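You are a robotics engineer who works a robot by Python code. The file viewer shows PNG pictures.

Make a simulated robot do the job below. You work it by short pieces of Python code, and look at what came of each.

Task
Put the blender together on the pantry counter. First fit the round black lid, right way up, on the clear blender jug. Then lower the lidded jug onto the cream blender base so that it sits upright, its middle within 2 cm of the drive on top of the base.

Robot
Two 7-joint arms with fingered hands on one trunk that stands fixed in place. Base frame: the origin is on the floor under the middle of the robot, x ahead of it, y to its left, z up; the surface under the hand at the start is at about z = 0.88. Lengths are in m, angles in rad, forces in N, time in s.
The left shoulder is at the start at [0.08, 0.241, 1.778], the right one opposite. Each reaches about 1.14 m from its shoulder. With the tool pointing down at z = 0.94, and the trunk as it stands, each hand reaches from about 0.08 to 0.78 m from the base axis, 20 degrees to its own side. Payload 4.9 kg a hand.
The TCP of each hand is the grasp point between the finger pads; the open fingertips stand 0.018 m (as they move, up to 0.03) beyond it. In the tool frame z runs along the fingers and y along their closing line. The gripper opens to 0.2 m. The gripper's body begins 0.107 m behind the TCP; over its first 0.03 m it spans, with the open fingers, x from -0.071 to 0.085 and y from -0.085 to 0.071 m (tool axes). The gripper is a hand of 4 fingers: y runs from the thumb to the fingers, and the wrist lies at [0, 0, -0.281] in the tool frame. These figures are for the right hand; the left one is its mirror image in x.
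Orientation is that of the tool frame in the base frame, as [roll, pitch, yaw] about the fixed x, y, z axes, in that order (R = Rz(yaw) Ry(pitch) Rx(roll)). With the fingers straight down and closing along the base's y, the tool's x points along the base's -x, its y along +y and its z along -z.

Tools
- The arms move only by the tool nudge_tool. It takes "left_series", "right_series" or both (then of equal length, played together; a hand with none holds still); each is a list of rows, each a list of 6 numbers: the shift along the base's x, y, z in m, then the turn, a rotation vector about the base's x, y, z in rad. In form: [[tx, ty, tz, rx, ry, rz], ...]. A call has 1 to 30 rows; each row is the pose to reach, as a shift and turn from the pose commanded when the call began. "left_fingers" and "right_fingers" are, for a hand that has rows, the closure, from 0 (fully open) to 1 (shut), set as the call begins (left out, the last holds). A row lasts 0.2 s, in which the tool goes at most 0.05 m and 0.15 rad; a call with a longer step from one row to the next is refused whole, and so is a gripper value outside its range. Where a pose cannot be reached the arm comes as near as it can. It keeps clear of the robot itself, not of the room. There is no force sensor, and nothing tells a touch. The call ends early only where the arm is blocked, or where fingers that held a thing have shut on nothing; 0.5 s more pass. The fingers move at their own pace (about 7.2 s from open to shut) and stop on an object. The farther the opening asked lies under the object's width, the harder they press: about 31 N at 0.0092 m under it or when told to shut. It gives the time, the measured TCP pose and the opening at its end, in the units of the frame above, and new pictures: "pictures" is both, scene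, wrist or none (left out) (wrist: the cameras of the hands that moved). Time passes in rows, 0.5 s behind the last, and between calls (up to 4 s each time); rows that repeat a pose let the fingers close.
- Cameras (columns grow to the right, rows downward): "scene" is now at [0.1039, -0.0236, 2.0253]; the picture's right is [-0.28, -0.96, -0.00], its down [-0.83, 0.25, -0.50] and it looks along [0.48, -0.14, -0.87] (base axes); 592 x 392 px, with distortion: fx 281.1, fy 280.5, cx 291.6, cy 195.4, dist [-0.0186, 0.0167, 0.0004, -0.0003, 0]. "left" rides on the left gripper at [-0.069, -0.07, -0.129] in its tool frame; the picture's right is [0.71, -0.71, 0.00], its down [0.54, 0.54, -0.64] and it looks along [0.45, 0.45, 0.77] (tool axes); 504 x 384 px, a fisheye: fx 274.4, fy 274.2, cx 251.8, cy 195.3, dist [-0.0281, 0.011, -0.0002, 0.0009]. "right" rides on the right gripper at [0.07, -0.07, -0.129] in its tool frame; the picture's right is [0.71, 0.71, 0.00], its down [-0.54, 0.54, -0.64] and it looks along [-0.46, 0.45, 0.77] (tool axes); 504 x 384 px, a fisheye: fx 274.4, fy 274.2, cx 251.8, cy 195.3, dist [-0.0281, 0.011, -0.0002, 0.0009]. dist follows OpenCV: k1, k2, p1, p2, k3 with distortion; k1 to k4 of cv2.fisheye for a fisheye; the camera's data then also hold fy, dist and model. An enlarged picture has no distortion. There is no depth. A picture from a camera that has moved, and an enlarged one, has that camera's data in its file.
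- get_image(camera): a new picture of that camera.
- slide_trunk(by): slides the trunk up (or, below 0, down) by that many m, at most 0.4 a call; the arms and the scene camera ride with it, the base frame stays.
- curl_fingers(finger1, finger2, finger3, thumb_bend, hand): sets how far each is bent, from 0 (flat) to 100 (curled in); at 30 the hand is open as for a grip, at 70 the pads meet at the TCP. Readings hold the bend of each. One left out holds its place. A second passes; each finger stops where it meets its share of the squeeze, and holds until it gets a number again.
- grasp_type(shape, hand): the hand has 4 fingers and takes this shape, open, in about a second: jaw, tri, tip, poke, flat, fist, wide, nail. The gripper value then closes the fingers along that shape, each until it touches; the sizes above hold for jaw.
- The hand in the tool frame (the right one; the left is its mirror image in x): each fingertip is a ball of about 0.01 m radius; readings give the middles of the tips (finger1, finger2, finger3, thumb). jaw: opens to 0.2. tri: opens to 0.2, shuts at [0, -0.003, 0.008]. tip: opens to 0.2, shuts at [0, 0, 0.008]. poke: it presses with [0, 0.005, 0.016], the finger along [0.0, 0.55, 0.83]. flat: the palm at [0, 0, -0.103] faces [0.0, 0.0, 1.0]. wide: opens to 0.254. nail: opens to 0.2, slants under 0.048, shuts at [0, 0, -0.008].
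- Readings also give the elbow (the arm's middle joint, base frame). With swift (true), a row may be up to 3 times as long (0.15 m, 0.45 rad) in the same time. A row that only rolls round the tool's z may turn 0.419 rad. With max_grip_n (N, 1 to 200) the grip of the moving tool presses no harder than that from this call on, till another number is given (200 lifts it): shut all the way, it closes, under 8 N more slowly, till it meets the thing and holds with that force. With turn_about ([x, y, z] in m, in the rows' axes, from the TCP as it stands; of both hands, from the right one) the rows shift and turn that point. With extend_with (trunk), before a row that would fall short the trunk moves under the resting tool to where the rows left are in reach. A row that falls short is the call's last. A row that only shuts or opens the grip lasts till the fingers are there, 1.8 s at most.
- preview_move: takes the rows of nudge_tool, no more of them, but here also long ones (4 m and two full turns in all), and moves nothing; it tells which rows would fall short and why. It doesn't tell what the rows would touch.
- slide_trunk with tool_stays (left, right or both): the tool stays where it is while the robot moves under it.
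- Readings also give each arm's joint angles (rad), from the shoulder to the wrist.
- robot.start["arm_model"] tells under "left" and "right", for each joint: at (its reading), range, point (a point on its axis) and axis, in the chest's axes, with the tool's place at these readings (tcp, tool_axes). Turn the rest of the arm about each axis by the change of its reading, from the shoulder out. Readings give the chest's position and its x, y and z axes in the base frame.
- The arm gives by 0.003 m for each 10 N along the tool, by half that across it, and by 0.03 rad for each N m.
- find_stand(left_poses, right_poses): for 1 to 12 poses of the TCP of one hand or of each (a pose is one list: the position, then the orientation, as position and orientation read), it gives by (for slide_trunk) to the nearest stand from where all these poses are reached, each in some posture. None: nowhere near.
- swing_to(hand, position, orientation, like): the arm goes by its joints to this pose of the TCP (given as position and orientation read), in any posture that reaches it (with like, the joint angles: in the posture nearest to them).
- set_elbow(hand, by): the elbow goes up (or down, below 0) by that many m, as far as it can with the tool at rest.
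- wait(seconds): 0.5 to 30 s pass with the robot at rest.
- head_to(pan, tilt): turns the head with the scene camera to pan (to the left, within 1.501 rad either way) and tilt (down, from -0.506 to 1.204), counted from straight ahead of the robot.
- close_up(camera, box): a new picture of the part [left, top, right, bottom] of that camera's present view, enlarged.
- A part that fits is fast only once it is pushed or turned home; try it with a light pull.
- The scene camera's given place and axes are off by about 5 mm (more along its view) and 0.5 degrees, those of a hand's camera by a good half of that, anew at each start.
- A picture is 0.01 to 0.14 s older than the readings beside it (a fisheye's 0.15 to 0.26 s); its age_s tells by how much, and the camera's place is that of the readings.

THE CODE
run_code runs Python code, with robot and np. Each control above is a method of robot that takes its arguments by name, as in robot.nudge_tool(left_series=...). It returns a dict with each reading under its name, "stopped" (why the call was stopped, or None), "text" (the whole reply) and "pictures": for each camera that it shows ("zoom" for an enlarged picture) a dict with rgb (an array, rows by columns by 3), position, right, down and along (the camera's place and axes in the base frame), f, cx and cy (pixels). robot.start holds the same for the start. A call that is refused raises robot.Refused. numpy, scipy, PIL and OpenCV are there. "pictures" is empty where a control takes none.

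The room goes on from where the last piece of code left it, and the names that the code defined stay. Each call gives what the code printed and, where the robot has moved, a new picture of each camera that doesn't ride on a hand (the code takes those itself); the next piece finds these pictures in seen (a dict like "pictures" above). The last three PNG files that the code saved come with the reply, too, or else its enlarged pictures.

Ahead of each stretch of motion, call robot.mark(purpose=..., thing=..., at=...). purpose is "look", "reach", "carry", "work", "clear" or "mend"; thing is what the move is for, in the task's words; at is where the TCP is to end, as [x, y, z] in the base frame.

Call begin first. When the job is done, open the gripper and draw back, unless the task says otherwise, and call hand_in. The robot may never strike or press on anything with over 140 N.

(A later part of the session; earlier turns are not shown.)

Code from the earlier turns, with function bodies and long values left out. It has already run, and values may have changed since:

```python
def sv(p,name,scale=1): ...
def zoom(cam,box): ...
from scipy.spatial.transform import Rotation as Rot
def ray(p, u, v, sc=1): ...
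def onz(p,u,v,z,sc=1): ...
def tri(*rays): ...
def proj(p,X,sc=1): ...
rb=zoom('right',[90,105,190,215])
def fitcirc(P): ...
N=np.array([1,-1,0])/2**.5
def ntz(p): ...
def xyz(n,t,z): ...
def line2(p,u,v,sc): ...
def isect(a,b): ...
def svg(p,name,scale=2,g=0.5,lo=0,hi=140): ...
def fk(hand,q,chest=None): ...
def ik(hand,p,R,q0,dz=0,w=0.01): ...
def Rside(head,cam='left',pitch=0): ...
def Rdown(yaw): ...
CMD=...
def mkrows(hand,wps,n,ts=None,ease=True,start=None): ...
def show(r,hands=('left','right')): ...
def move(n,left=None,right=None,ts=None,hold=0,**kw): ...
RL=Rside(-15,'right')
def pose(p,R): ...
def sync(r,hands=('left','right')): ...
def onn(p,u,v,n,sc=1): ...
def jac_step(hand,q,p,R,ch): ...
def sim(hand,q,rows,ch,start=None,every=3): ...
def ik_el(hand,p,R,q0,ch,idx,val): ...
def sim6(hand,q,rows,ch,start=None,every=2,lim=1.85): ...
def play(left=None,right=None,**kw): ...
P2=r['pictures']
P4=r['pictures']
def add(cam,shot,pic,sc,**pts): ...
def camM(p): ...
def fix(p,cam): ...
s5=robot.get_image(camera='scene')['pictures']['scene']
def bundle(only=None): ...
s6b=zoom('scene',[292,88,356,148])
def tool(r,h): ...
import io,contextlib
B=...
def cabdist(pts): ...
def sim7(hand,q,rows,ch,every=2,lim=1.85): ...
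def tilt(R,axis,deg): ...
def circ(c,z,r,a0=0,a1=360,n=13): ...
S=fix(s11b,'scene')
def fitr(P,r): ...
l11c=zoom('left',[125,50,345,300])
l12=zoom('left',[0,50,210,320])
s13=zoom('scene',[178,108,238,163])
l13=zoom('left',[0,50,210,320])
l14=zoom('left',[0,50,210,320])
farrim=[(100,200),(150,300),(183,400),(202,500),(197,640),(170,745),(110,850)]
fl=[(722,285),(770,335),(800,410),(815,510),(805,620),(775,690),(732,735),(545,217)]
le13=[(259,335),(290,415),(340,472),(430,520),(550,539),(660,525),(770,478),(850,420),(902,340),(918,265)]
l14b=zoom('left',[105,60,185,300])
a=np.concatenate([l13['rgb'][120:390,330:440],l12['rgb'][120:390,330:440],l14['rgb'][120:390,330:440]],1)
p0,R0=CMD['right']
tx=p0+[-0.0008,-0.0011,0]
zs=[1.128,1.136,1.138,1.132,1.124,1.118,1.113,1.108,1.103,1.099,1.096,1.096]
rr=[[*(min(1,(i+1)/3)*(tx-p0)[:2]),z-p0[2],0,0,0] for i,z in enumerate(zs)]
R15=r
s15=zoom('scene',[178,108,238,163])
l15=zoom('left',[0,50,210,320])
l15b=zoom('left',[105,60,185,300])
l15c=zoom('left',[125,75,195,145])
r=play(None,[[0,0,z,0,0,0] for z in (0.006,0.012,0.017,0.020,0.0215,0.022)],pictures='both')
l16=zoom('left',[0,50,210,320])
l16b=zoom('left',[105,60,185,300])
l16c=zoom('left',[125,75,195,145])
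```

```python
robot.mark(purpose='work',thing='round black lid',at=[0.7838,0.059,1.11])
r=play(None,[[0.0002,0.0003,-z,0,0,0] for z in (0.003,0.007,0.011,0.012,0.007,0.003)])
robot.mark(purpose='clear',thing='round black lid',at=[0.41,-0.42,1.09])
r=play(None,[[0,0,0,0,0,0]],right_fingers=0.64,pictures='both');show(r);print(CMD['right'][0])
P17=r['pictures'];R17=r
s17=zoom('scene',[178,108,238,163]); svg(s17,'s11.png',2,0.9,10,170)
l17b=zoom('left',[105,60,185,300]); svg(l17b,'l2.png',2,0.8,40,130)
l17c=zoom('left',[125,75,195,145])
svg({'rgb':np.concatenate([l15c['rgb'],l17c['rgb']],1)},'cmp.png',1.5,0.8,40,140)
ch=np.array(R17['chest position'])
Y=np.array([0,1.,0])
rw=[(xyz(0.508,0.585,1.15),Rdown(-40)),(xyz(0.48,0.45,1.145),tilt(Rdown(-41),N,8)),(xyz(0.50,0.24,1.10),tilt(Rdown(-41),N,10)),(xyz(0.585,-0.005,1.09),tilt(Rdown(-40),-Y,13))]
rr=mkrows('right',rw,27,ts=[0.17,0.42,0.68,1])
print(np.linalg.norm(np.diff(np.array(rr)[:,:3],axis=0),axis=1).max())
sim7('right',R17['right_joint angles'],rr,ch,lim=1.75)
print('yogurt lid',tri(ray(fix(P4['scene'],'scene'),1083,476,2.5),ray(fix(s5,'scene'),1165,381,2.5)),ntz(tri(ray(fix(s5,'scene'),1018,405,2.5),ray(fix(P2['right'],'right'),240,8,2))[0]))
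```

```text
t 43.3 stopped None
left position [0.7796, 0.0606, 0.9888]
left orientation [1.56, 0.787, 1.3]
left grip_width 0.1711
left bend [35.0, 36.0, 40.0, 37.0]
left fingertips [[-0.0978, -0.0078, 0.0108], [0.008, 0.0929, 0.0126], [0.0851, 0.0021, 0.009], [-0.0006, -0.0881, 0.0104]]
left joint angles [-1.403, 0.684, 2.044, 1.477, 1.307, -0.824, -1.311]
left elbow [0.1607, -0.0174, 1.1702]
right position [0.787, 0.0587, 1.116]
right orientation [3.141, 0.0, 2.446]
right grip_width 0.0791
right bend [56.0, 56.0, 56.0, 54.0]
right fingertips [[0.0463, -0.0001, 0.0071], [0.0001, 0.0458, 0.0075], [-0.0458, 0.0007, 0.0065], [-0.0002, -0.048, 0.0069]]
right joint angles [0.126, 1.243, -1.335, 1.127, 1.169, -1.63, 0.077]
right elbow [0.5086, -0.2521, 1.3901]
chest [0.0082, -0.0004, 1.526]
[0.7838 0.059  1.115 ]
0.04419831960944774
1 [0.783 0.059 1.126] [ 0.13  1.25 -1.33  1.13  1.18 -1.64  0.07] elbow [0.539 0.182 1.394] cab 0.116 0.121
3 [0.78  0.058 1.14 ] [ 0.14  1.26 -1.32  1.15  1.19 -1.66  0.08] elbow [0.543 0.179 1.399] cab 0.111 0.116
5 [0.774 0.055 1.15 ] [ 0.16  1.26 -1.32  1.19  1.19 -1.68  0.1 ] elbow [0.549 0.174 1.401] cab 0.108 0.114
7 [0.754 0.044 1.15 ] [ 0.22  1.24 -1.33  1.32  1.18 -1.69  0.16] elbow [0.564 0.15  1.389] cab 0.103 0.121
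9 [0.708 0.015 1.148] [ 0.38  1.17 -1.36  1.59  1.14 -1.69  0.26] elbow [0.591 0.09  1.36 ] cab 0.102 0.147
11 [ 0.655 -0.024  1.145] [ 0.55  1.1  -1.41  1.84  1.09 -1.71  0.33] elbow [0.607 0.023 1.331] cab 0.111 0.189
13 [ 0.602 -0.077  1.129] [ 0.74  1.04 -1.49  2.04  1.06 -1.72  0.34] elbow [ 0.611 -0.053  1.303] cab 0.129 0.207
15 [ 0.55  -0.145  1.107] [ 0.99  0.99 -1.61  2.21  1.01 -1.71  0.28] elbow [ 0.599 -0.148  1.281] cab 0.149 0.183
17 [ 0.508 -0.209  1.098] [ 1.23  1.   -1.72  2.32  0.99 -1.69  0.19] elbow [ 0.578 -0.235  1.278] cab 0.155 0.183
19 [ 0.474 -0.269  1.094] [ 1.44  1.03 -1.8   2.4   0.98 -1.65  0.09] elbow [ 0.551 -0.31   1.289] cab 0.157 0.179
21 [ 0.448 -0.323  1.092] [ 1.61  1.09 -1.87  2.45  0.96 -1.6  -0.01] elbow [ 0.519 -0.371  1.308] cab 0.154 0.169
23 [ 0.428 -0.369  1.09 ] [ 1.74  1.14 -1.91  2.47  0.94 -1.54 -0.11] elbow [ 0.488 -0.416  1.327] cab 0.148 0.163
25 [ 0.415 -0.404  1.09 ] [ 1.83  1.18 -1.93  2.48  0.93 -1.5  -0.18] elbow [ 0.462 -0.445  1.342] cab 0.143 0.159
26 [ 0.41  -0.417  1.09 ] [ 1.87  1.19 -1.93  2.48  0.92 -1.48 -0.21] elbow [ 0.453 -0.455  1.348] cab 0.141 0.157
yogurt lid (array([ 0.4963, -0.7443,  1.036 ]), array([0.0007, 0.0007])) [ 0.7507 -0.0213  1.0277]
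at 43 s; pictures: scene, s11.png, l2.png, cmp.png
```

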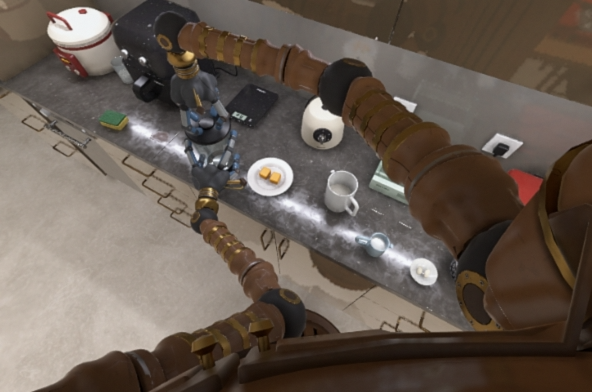

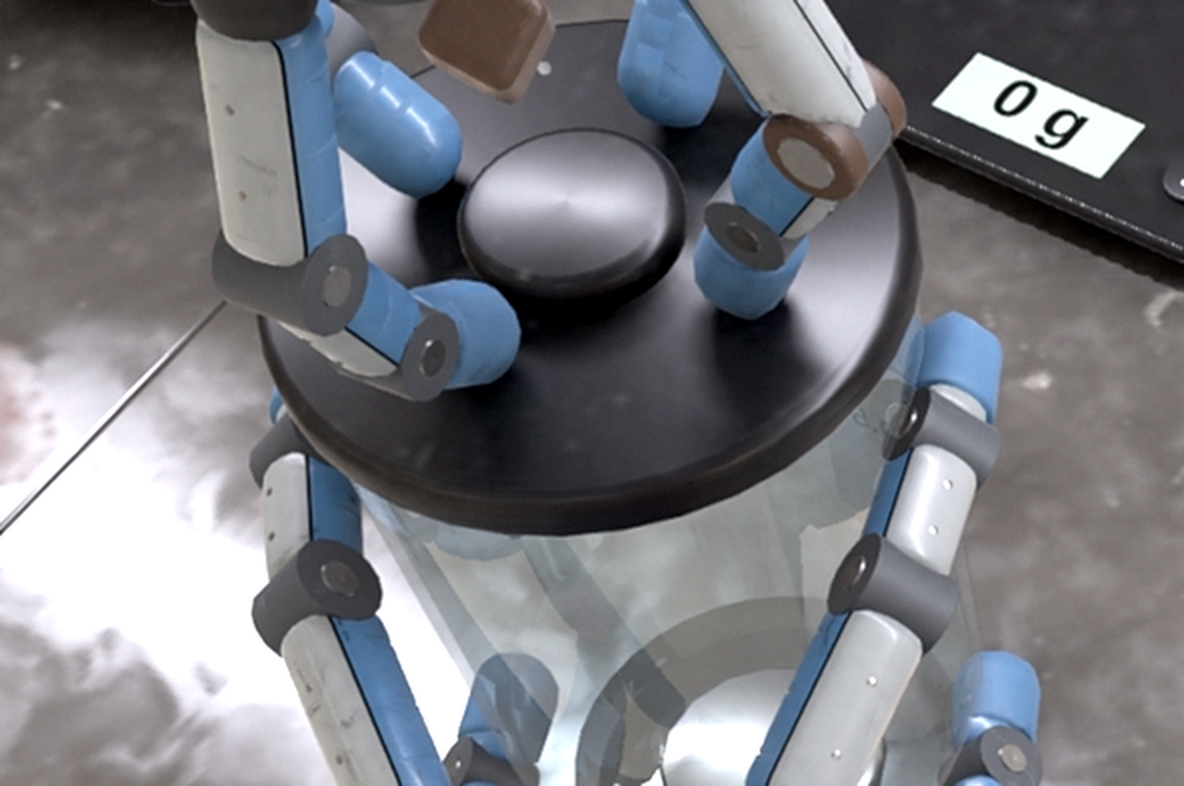

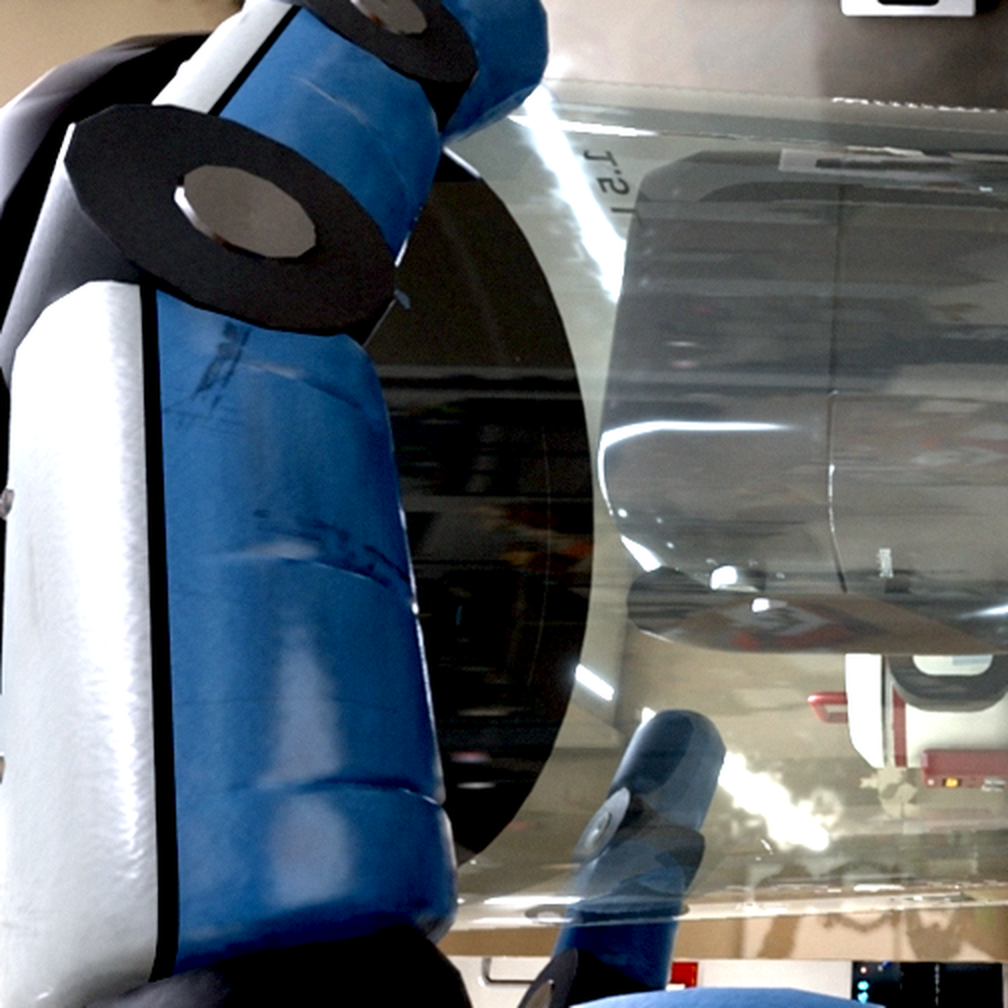

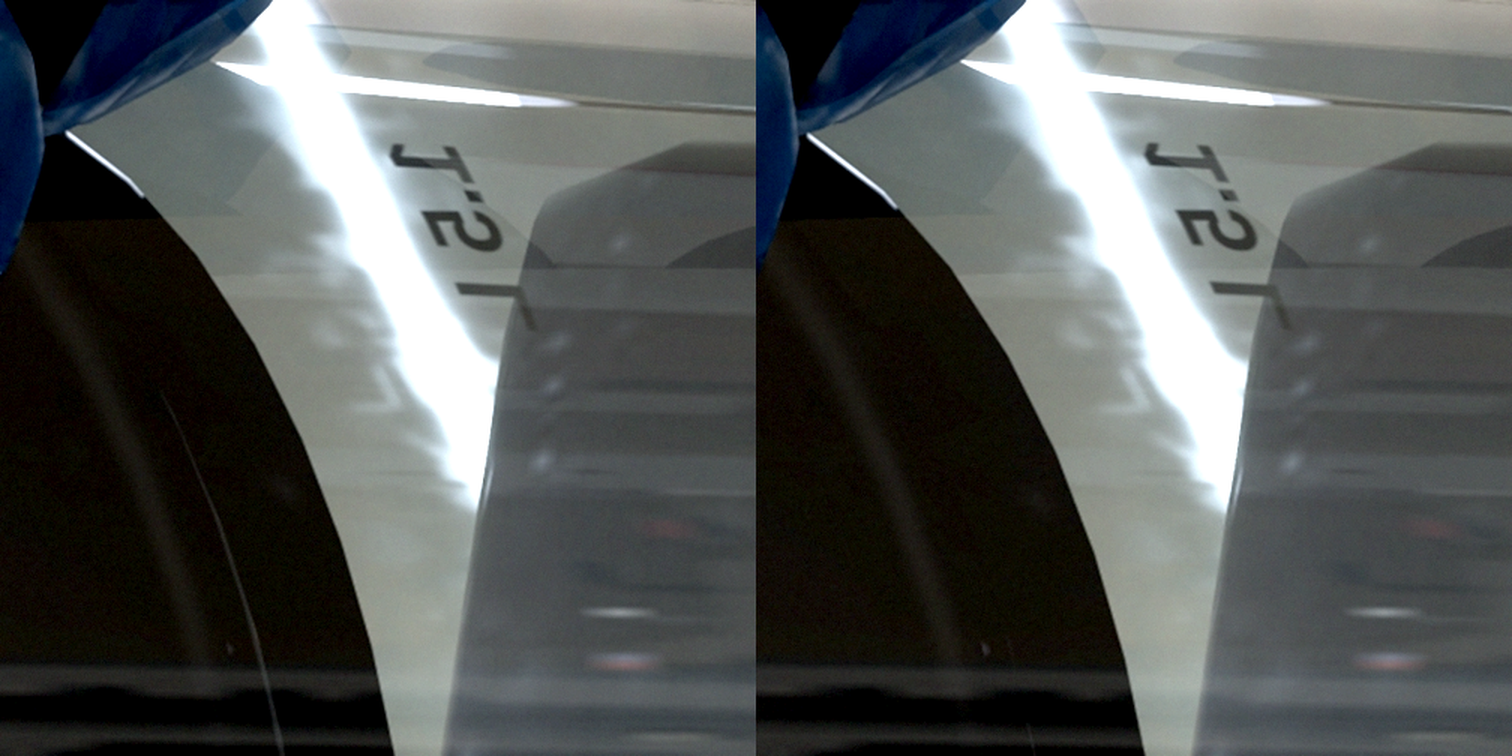

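```python
pL15,RL15=tool(R15,'left');pL17,RL17=tool(R17,'left')
print('flat vs cmd',Rot.from_matrix(RL15@RL.T).as_rotvec(),Rot.from_matrix(RL17@RL.T).as_rotvec())
DRV=B['drive'].copy()
RP=Rside(-35,'right');HP=RP[:,2]
rw=[(xyz(0.508,0.585,1.155),Rdown(-40)),(xyz(0.48,0.45,1.148),tilt(Rdown(-41),N,8)),(xyz(0.505,0.24,1.105),tilt(Rdown(-41),N,9)),(xyz(0.595,0.01,1.09),tilt(Rdown(-40),-Y,9))]
rr=mkrows('right',rw,25,ts=[0.19,0.43,0.69,1]);rr+=[rr[-1]]*5
lw=[(np.array([0.772,0.02,1.07]),Rside(-17,'right')),(np.array([0.745,-0.15,1.16]),Rside(-27,'right')),(np.r_[DRV[:2],1.175]-0.11*HP,RP)]
lr=[[0]*6]*13+mkrows('left',lw,17,ts=[0.27,0.65,1])
print([np.linalg.norm(np.diff(np.array(x)[:,:3],axis=0),axis=1).max() for x in(rr,lr)])
def body(hand,q):
    p,R_,pts=fk(hand,q,ch);sx=1 if hand=='right' else -1
    out=[(x,0.058) for x in np.linspace(pts[2],pts[3],5)]+[(x,0.05) for x in np.linspace(pts[4],pts[5],5)]
    out+=[(p+R_@np.array(c),r_) for c,r_ in [([sx*0.07,-0.07,-0.135],0.022),([0,0,-0.135],0.078),([0,0,-0.21],0.05)]+[([a*ux,a*uy,z],0.016) for ux,uy in((1,0),(-1,0),(0,1),(0,-1)) for a,z in((0.09,-0.059),(0.11,0.008))]]
    if hand=='left': out+=[(p+[0,0,z],0.075) for z in(-0.06,0,0.06,0.1)]
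    return out,pts
ql=np.array(R17['left_joint angles']);qr=np.array(R17['right_joint angles'])
for i,(a,b) in enumerate(zip(lr,rr)):
    ql=jac_step('left',ql,CMD['left'][0]+a[:3],Rot.from_rotvec(a[3:]).as_matrix()@CMD['left'][1],ch)
    qr=jac_step('right',qr,CMD['right'][0]+b[:3],Rot.from_rotvec(b[3:]).as_matrix()@CMD['right'][1],ch)
    bl,pl_=body('left',ql);br,pr_=body('right',qr)
    if i>8 and i%2: print(i,round(min(np.linalg.norm(x-y)-r1-r2 for x,r1 in bl for y,r2 in br),3),*cabdist(pr_),ntz(pr_[3]),ql.round(2),pl_[3].round(2))
print(robot.preview_move(left_series=lr,right_series=rr)['text'])
print(robot.preview_move(left_series=lr[13:]+mkrows('left',[(np.r_[DRV[:2],1.165],RP)],1)+mkrows('left',[(np.r_[DRV[:2],1.135],RP)],1))['text'])
s17b=zoom('scene',[292,88,356,148]); sv(s17b,'s6b.png',1)
```

```text
flat vs cmd [-0.0049 -0.0117  0.0016] [-0.0036 -0.0069 -0.0014]
[np.float64(0.04734481450771326), np.float64(0.045771054114919815)]
9 -0.018 0.102 0.156 [0.5974 0.0704 1.3522] [-1.4   0.69  2.03  1.47  1.29 -0.81 -1.31] [ 0.16 -0.02  1.17]
11 0.006 0.114 0.206 [ 0.6106 -0.0016  1.3232] [-1.4   0.69  2.03  1.47  1.29 -0.81 -1.31] [ 0.16 -0.02  1.17]
13 0.065 0.134 0.191 [ 0.6097 -0.0931  1.2948] [-1.41  0.7   2.03  1.49  1.27 -0.81 -1.28] [ 0.16 -0.02  1.17]
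15 0.091 0.147 0.176 [ 0.5928 -0.1912  1.281 ] [-1.44  0.72  2.03  1.57  1.21 -0.8  -1.21] [ 0.15 -0.03  1.18]
17 0.115 0.147 0.179 [ 0.5685 -0.2731  1.2864] [-1.49  0.76  2.02  1.66  1.12 -0.79 -1.13] [ 0.14 -0.05  1.19]
19 0.135 0.142 0.167 [ 0.5402 -0.3391  1.3018] [-1.55  0.82  2.    1.73  1.01 -0.79 -1.05] [ 0.13 -0.07  1.21]
21 0.131 0.131 0.156 [ 0.5132 -0.3867  1.3196] [-1.6   0.9   1.95  1.77  0.9  -0.79 -1.01] [ 0.11 -0.1   1.24]
23 0.121 0.122 0.148 [ 0.4919 -0.4172  1.3346] [-1.63  0.95  1.9   1.74  0.84 -0.77 -1.01] [ 0.1  -0.11  1.25]
25 0.1 0.119 0.145 [ 0.4842 -0.4272  1.3402] [-1.64  0.97  1.86  1.68  0.82 -0.74 -1.04] [ 0.1  -0.12  1.27]
27 0.076 0.119 0.145 [ 0.4842 -0.4272  1.3402] [-1.64  0.99  1.82  1.62  0.82 -0.72 -1.07] [ 0.1  -0.13  1.27]
29 0.063 0.119 0.145 [ 0.4842 -0.4272  1.3402] [-1.63  1.    1.8   1.57  0.82 -0.7  -1.09] [ 0.1  -0.13  1.28]
every row is in reach
left fingertips at the last pose, as now bent (base frame): [[0.699, -0.365, 1.238], [0.784, -0.246, 1.235], [0.776, -0.253, 1.116], [0.705, -0.355, 1.113]]
right fingertips at the last pose, as now bent (base frame): [[0.402, -0.391, 1.083], [0.452, -0.387, 1.091], [0.457, -0.437, 1.091], [0.405, -0.445, 1.081]]
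every row is in reach
left fingertips at the last pose, as now bent (base frame): [[0.789, -0.428, 1.198], [0.874, -0.31, 1.195], [0.866, -0.316, 1.076], [0.795, -0.418, 1.073]]
at 43 s; pictures: scene, s6b.png
```

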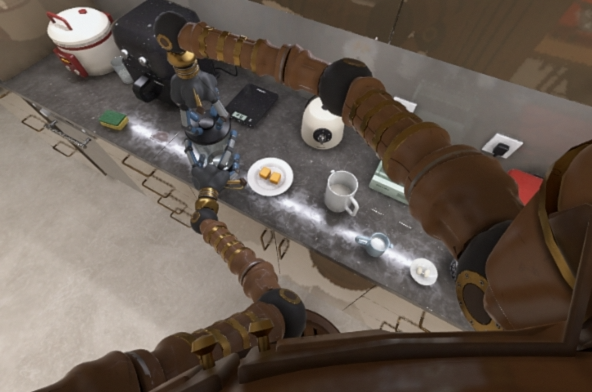

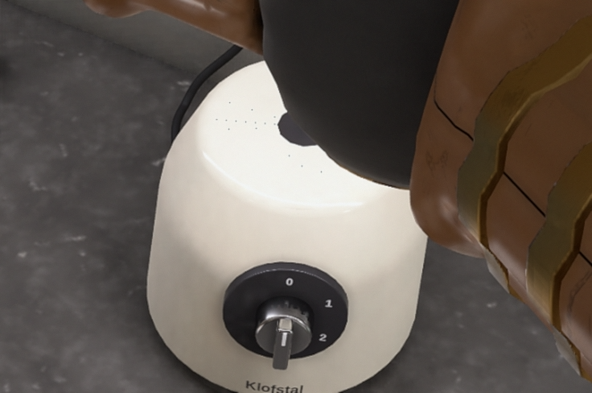

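```python
# exact check of the right fingertips over the lid once the hand moves sideways
for i,b in enumerate(rr[5:14]):
    p=CMD['right'][0]+b[:3];R_=Rot.from_rotvec(b[3:]).as_matrix()@CMD['right'][1]
    for a in (0.046,0.08,0.11):
        for ux,uy in((1,0),(-1,0),(0,1),(0,-1)):
            x=p+R_@np.array([a*ux,a*uy,0.012])
            assert np.linalg.norm(x[:2]-[.7855,.0595])>0.09 or x[2]-0.01>1.122,(i,x)
robot.mark(purpose='carry',thing='lidded blender jug',at=[float(DRV[0]-0.0065*HP[0]),float(DRV[1]-0.0065*HP[1]),1.141])
r=play(lr,rr,right_fingers=0.0,pictures='both');show(r)
P18=r['pictures'];R18=r
sv(P18['scene'],'s.png',2.5);sv(P18['right'],'r.png',2);svg(P18['left'],'l.png',2.5,0.8,0,220)
```

```text
t 50.1 stopped None
left position [0.7327, -0.2988, 1.175]
left orientation [1.572, 0.787, 0.957]
left grip_width 0.1711
left bend [35.0, 36.0, 40.0, 37.0]
left fingertips [[-0.0978, -0.0078, 0.0108], [0.008, 0.0929, 0.0126], [0.0849, 0.001, 0.0086], [-0.0006, -0.0881, 0.0104]]
left joint angles [-1.632, 0.998, 1.806, 1.59, 0.812, -0.717, -1.073]
left elbow [0.0956, -0.1328, 1.2797]
right position [0.4298, -0.416, 1.0885]
right orientation [3.037, 0.118, 2.442]
right grip_width 0.2002
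right bend [30.0, 30.0, 30.0, 30.0]
right fingertips [[0.1097, -0.0001, 0.0078], [-0.0001, 0.1106, 0.0081], [-0.1105, 0.0003, 0.0092], [0.0006, -0.1104, 0.0081]]
right joint angles [1.758, 1.171, -1.873, 2.423, 0.986, -1.562, -0.185]
right elbow [0.0445, -0.6492, 1.3416]
chest [0.0048, -0.0059, 1.5264]
at 50 s; pictures: scene, s.png, r.png, l.png
```

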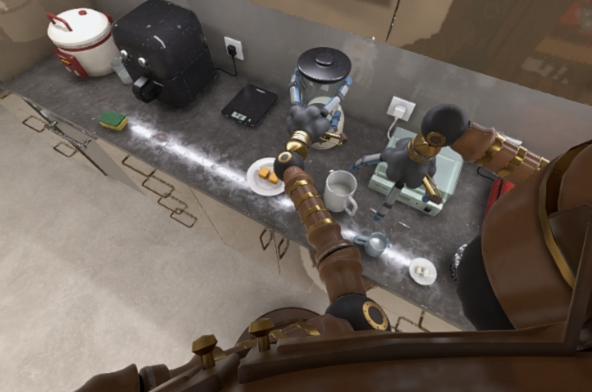

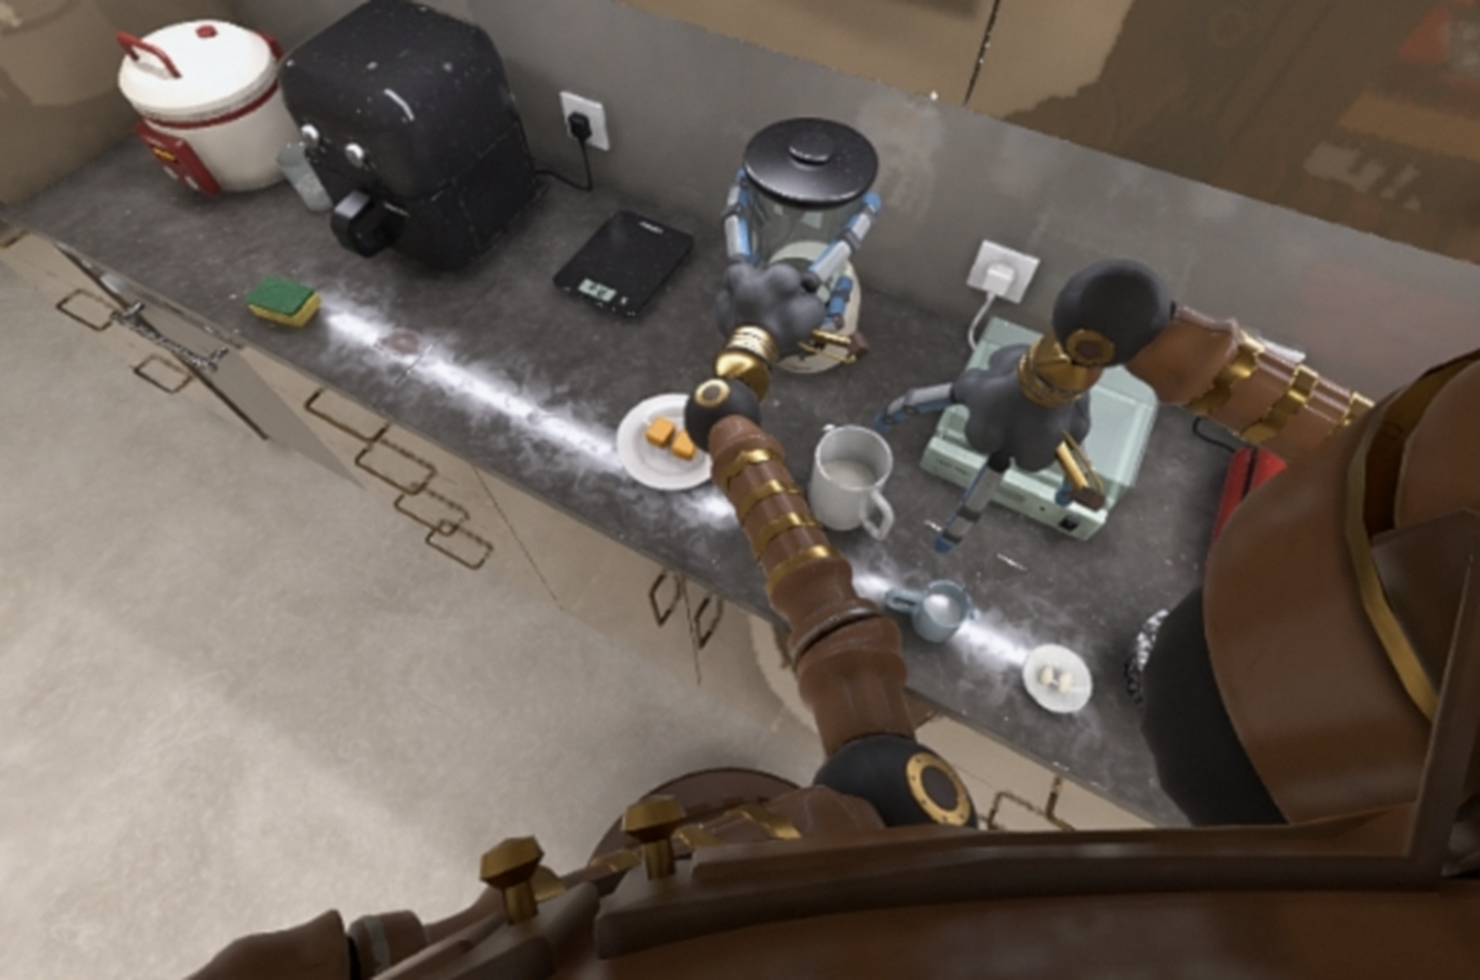

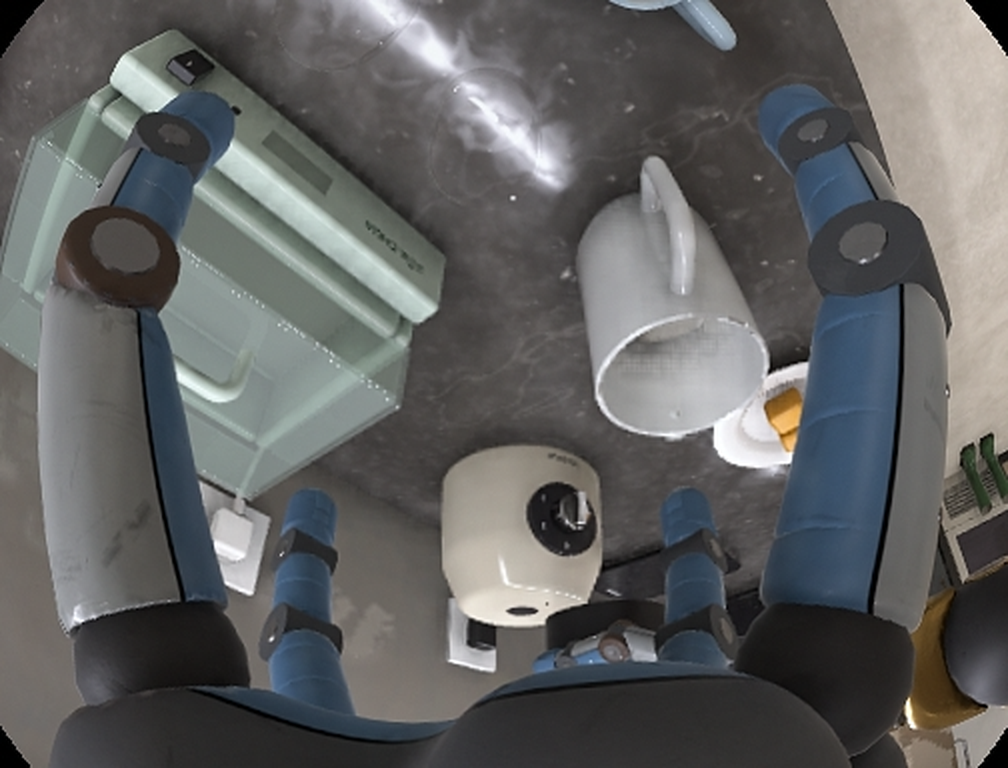

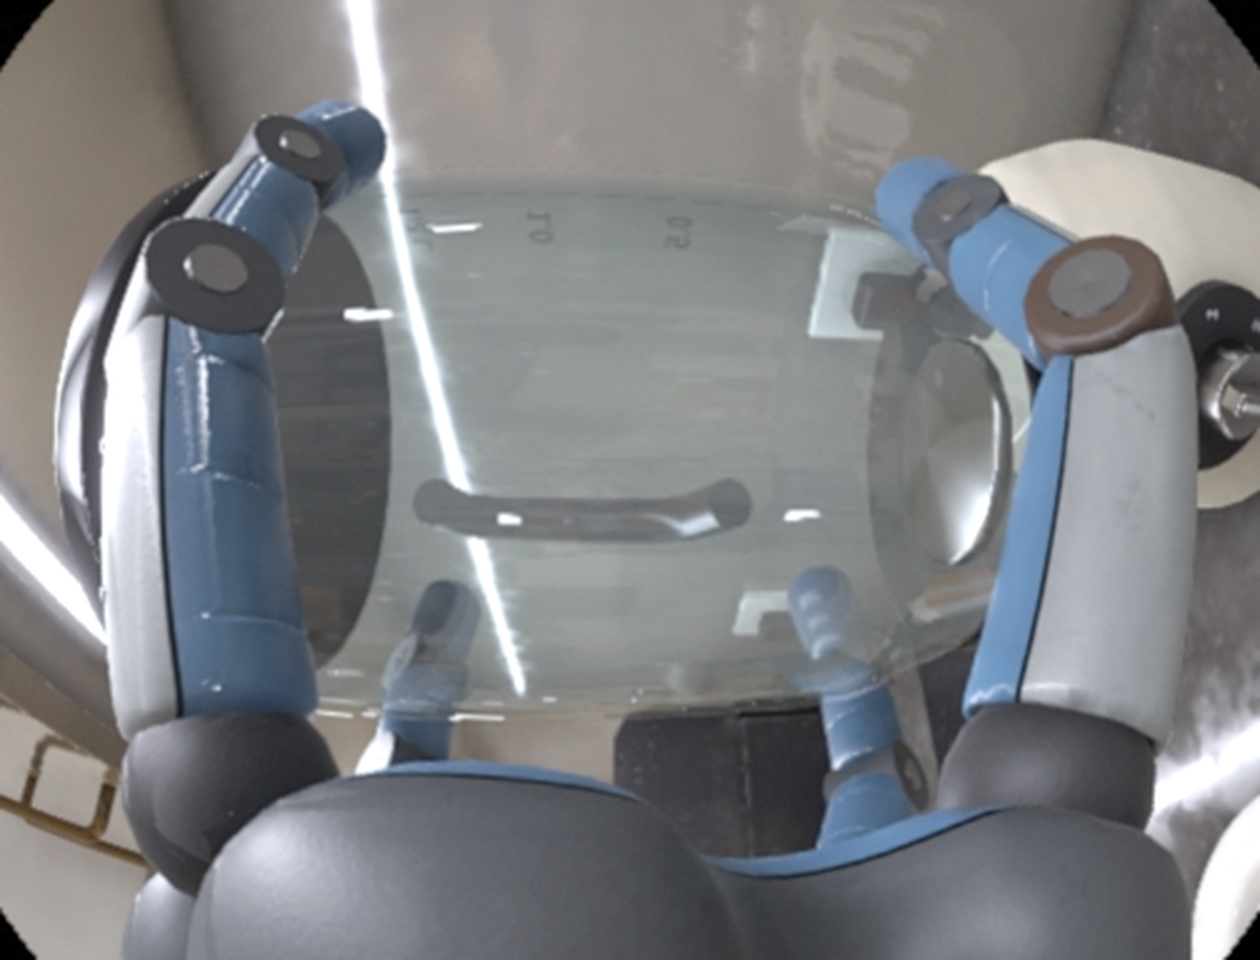

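```python
r18b=zoom('right',[212,220,342,345]); sv(r18b,'r.png',2)
l18b=zoom('left',[450,100,504,200]); sv(l18b,'l.png',2)
s18b=zoom('scene',[280,35,365,115]); svg(s18b,'s.png',2,0.9,0,200)
print(proj(fix(r18b,'right'),DRV,2))
```

```text
[[370.7609 621.4982]]
at 50 s; pictures: r.png, l.png, s.png
```

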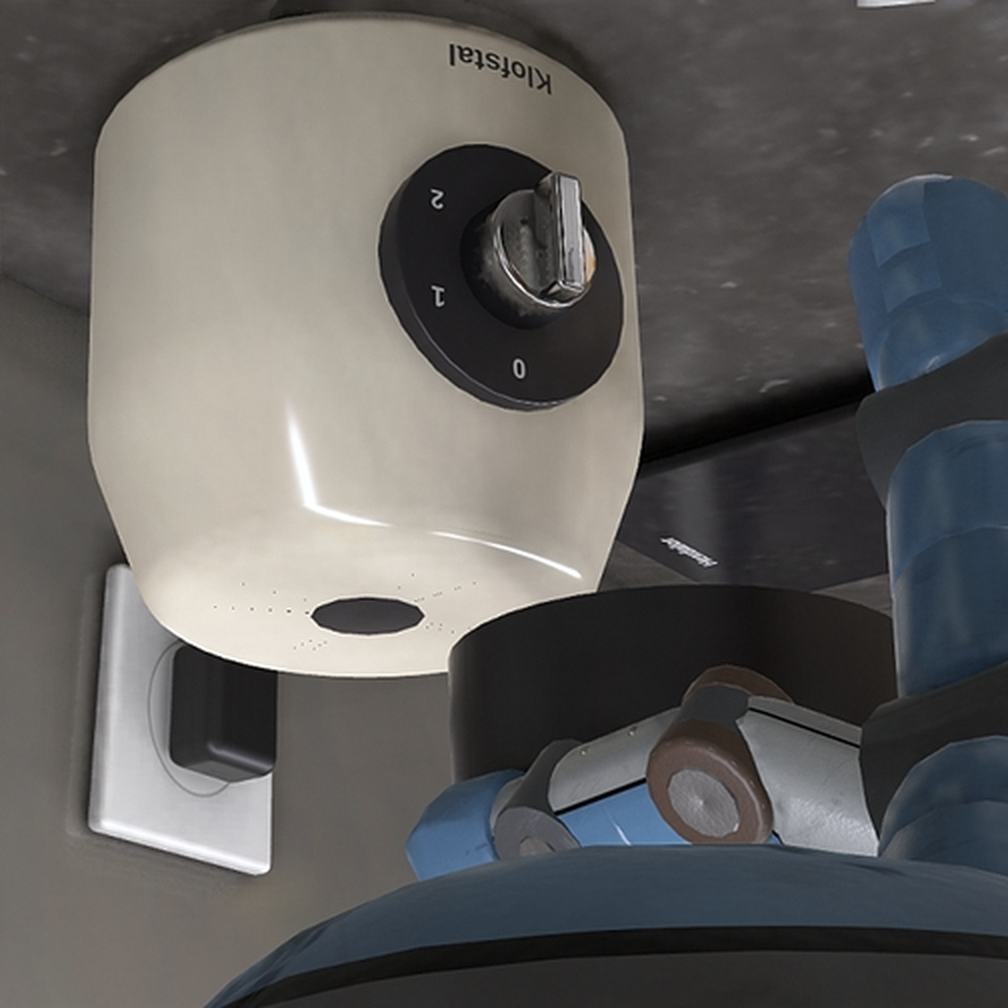

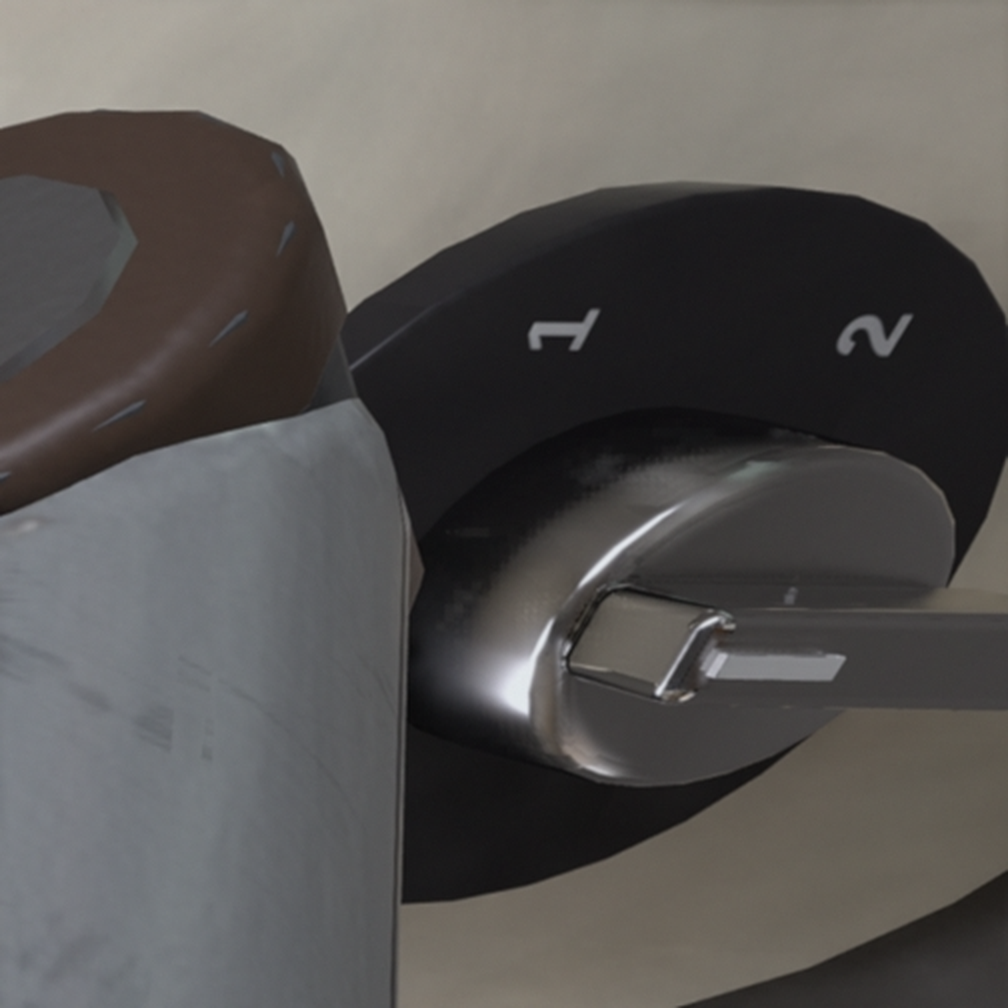

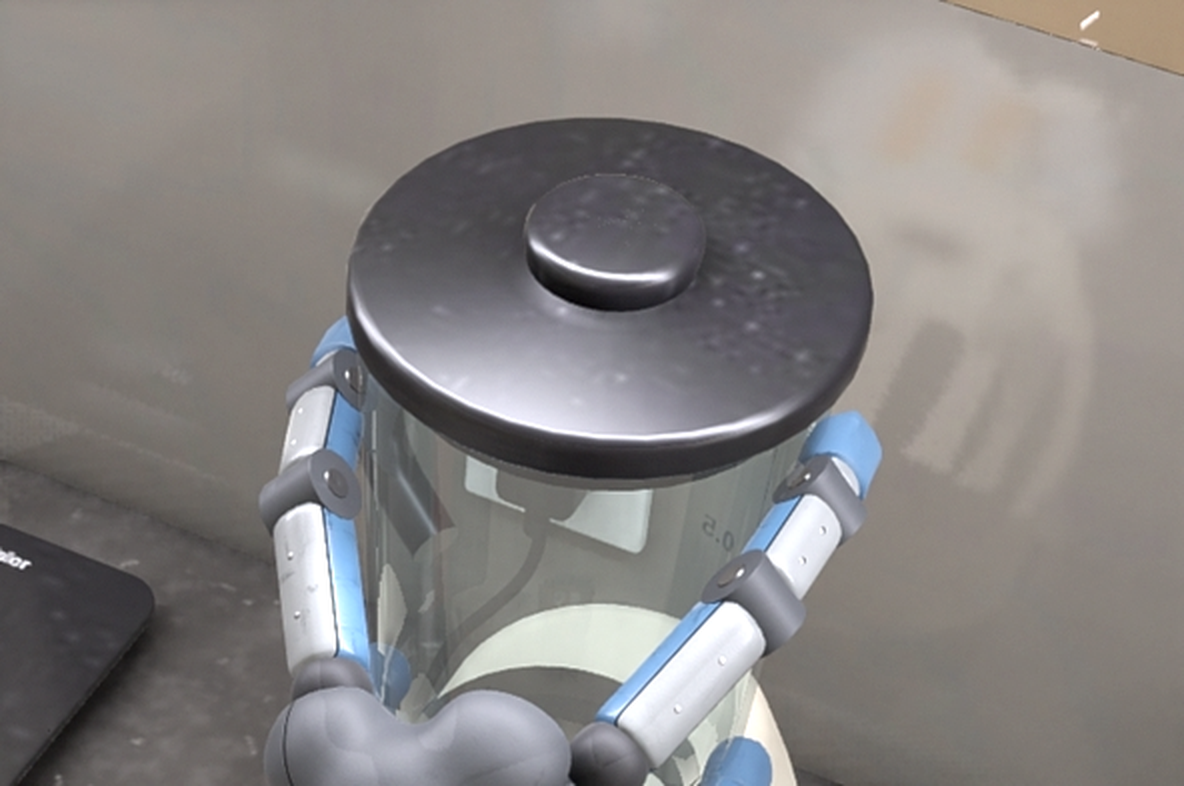

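```python
add('right','r18',r18b,2,drive=(368,616),m0=(519,369),m1=(438,296),m2=(436,199))
add('left','l18',l18b,2,m1=(563,331),m2=(875,335))
add('right','r0',rb,2,m0=(754,538),m1=(716,434),m2=(750,379))
add('scene','s6',s6b,2,m0=(571,564),m1=(650,607),m2=(638,676))
with contextlib.redirect_stdout(io.StringIO()) as f_: B=bundle()
print('\n'.join(l for l in f_.getvalue().split('\n') if l[:4] in('res ','driv','cost','left','righ','scen') or l[:1]=='m'))
pL,RL18=tool(R18,'left')
cb=[(450,635),(480,617),(540,599),(620,588),(700,584),(780,589),(850,603),(890,619)]
for z in (1.063,1.065,1.067): P=[onz(fix(r18b,'right'),*q,z,2) for q in cb];print(z,fitr(P,0.051))
print('expected',pL+0.0065*HP-[0,0,0.1087])
print('blade',onz(fix(P18['left'],'left'),926,462,pL[2]-0.1087+0.0335,2.5))
print('lid',fitr([onz(fix(s18b,'scene'),*q,pL[2]-0.1087+0.2065,2) for q in [(352,335),(390,400),(460,447),(540,473),(620,480),(710,469),(790,435),(850,378),(872,320)]],0.074))
```

```text
left [-0.0017 -0.0009  0.0002  0.0032  0.0056 -0.0011]
right [ 0.0017 -0.0024  0.0004 -0.0007  0.002   0.003 ]
scene [-0.0012  0.001  -0.002  -0.0105  0.0018 -0.01  ]
drive [ 0.8234 -0.3611  1.0308] [0.0023 0.0013 0.0022]
m0 [ 0.7488 -0.3301  0.9923] [0.002  0.0013 0.0023]
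m1 [ 0.7391 -0.3519  0.9781] [0.0019 0.0012 0.0023]
m2 [ 0.7375 -0.3513  0.9505] [0.0019 0.0012 0.0024]
cost 44.34966641262709 410
1.063 (array([ 0.7457, -0.3025]), 0.00139)
1.065 (array([ 0.7402, -0.3041]), 0.00118)
1.067 (array([ 0.7346, -0.3057]), 0.00098)
expected [ 0.738  -0.3025  1.0663]
blade [ 0.7377 -0.2993  1.0998]
lid (array([ 0.7401, -0.3036]), 0.00071)
at 50 s; pictures: none, as the robot has not moved
```

```python
DRV=B['drive'].copy()
p0=CMD['left'][0];sh=np.r_[DRV[:2]-[0.739,-0.303],0]-0.0007*HP
RP2=Rside(-35,'right',-0.55)
lw=[(p0+0.96*sh+[0,0,-0.012],RP2),(p0+sh+[0,0,-0.024],RP2),(p0+sh+[0,0,-0.036],RP2)]
lr=mkrows('left',lw,13,ts=[0.5,0.72,1])
pv=robot.preview_move(left_series=lr);assert 'every row' in pv['text'],pv['text']
robot.mark(purpose='carry',thing='lidded blender jug',at=lw[-1][0].tolist())
r=play(lr,None,pictures='both');show(r,['left']);print(CMD['left'][0],Rot.from_matrix(RP2).as_euler('xyz'))
P19=r['pictures'];R19=r
r19b=zoom('right',[222,262,312,345]); svg(r19b,'r.png',2,0.8,0,230)
s19b=zoom('scene',[280,35,375,150]); svg(s19b,'s.png',2,0.9,0,230);svg(P19['left'],'l.png',2.5,0.8,0,220)
```

```text
t 53.9 stopped None
left position [0.8177, -0.357, 1.1377]
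left orientation [1.554, 0.784, 0.946]
left grip_width 0.1711
left bend [35.0, 36.0, 40.0, 37.0]
left fingertips [[-0.0978, -0.0078, 0.0108], [0.008, 0.0929, 0.0126], [0.0842, 0.0006, 0.0092], [-0.0006, -0.0881, 0.0104]]
left joint angles [-1.351, 0.984, 1.648, 1.138, 1.031, -0.583, -1.367]
left elbow [0.2004, -0.1133, 1.2792]
chest [0.0059, -0.0062, 1.5275]
[ 0.8162 -0.3555  1.139 ] [1.5572 0.7854 0.9503]
at 54 s; pictures: scene, r.png, s.png, l.png
```

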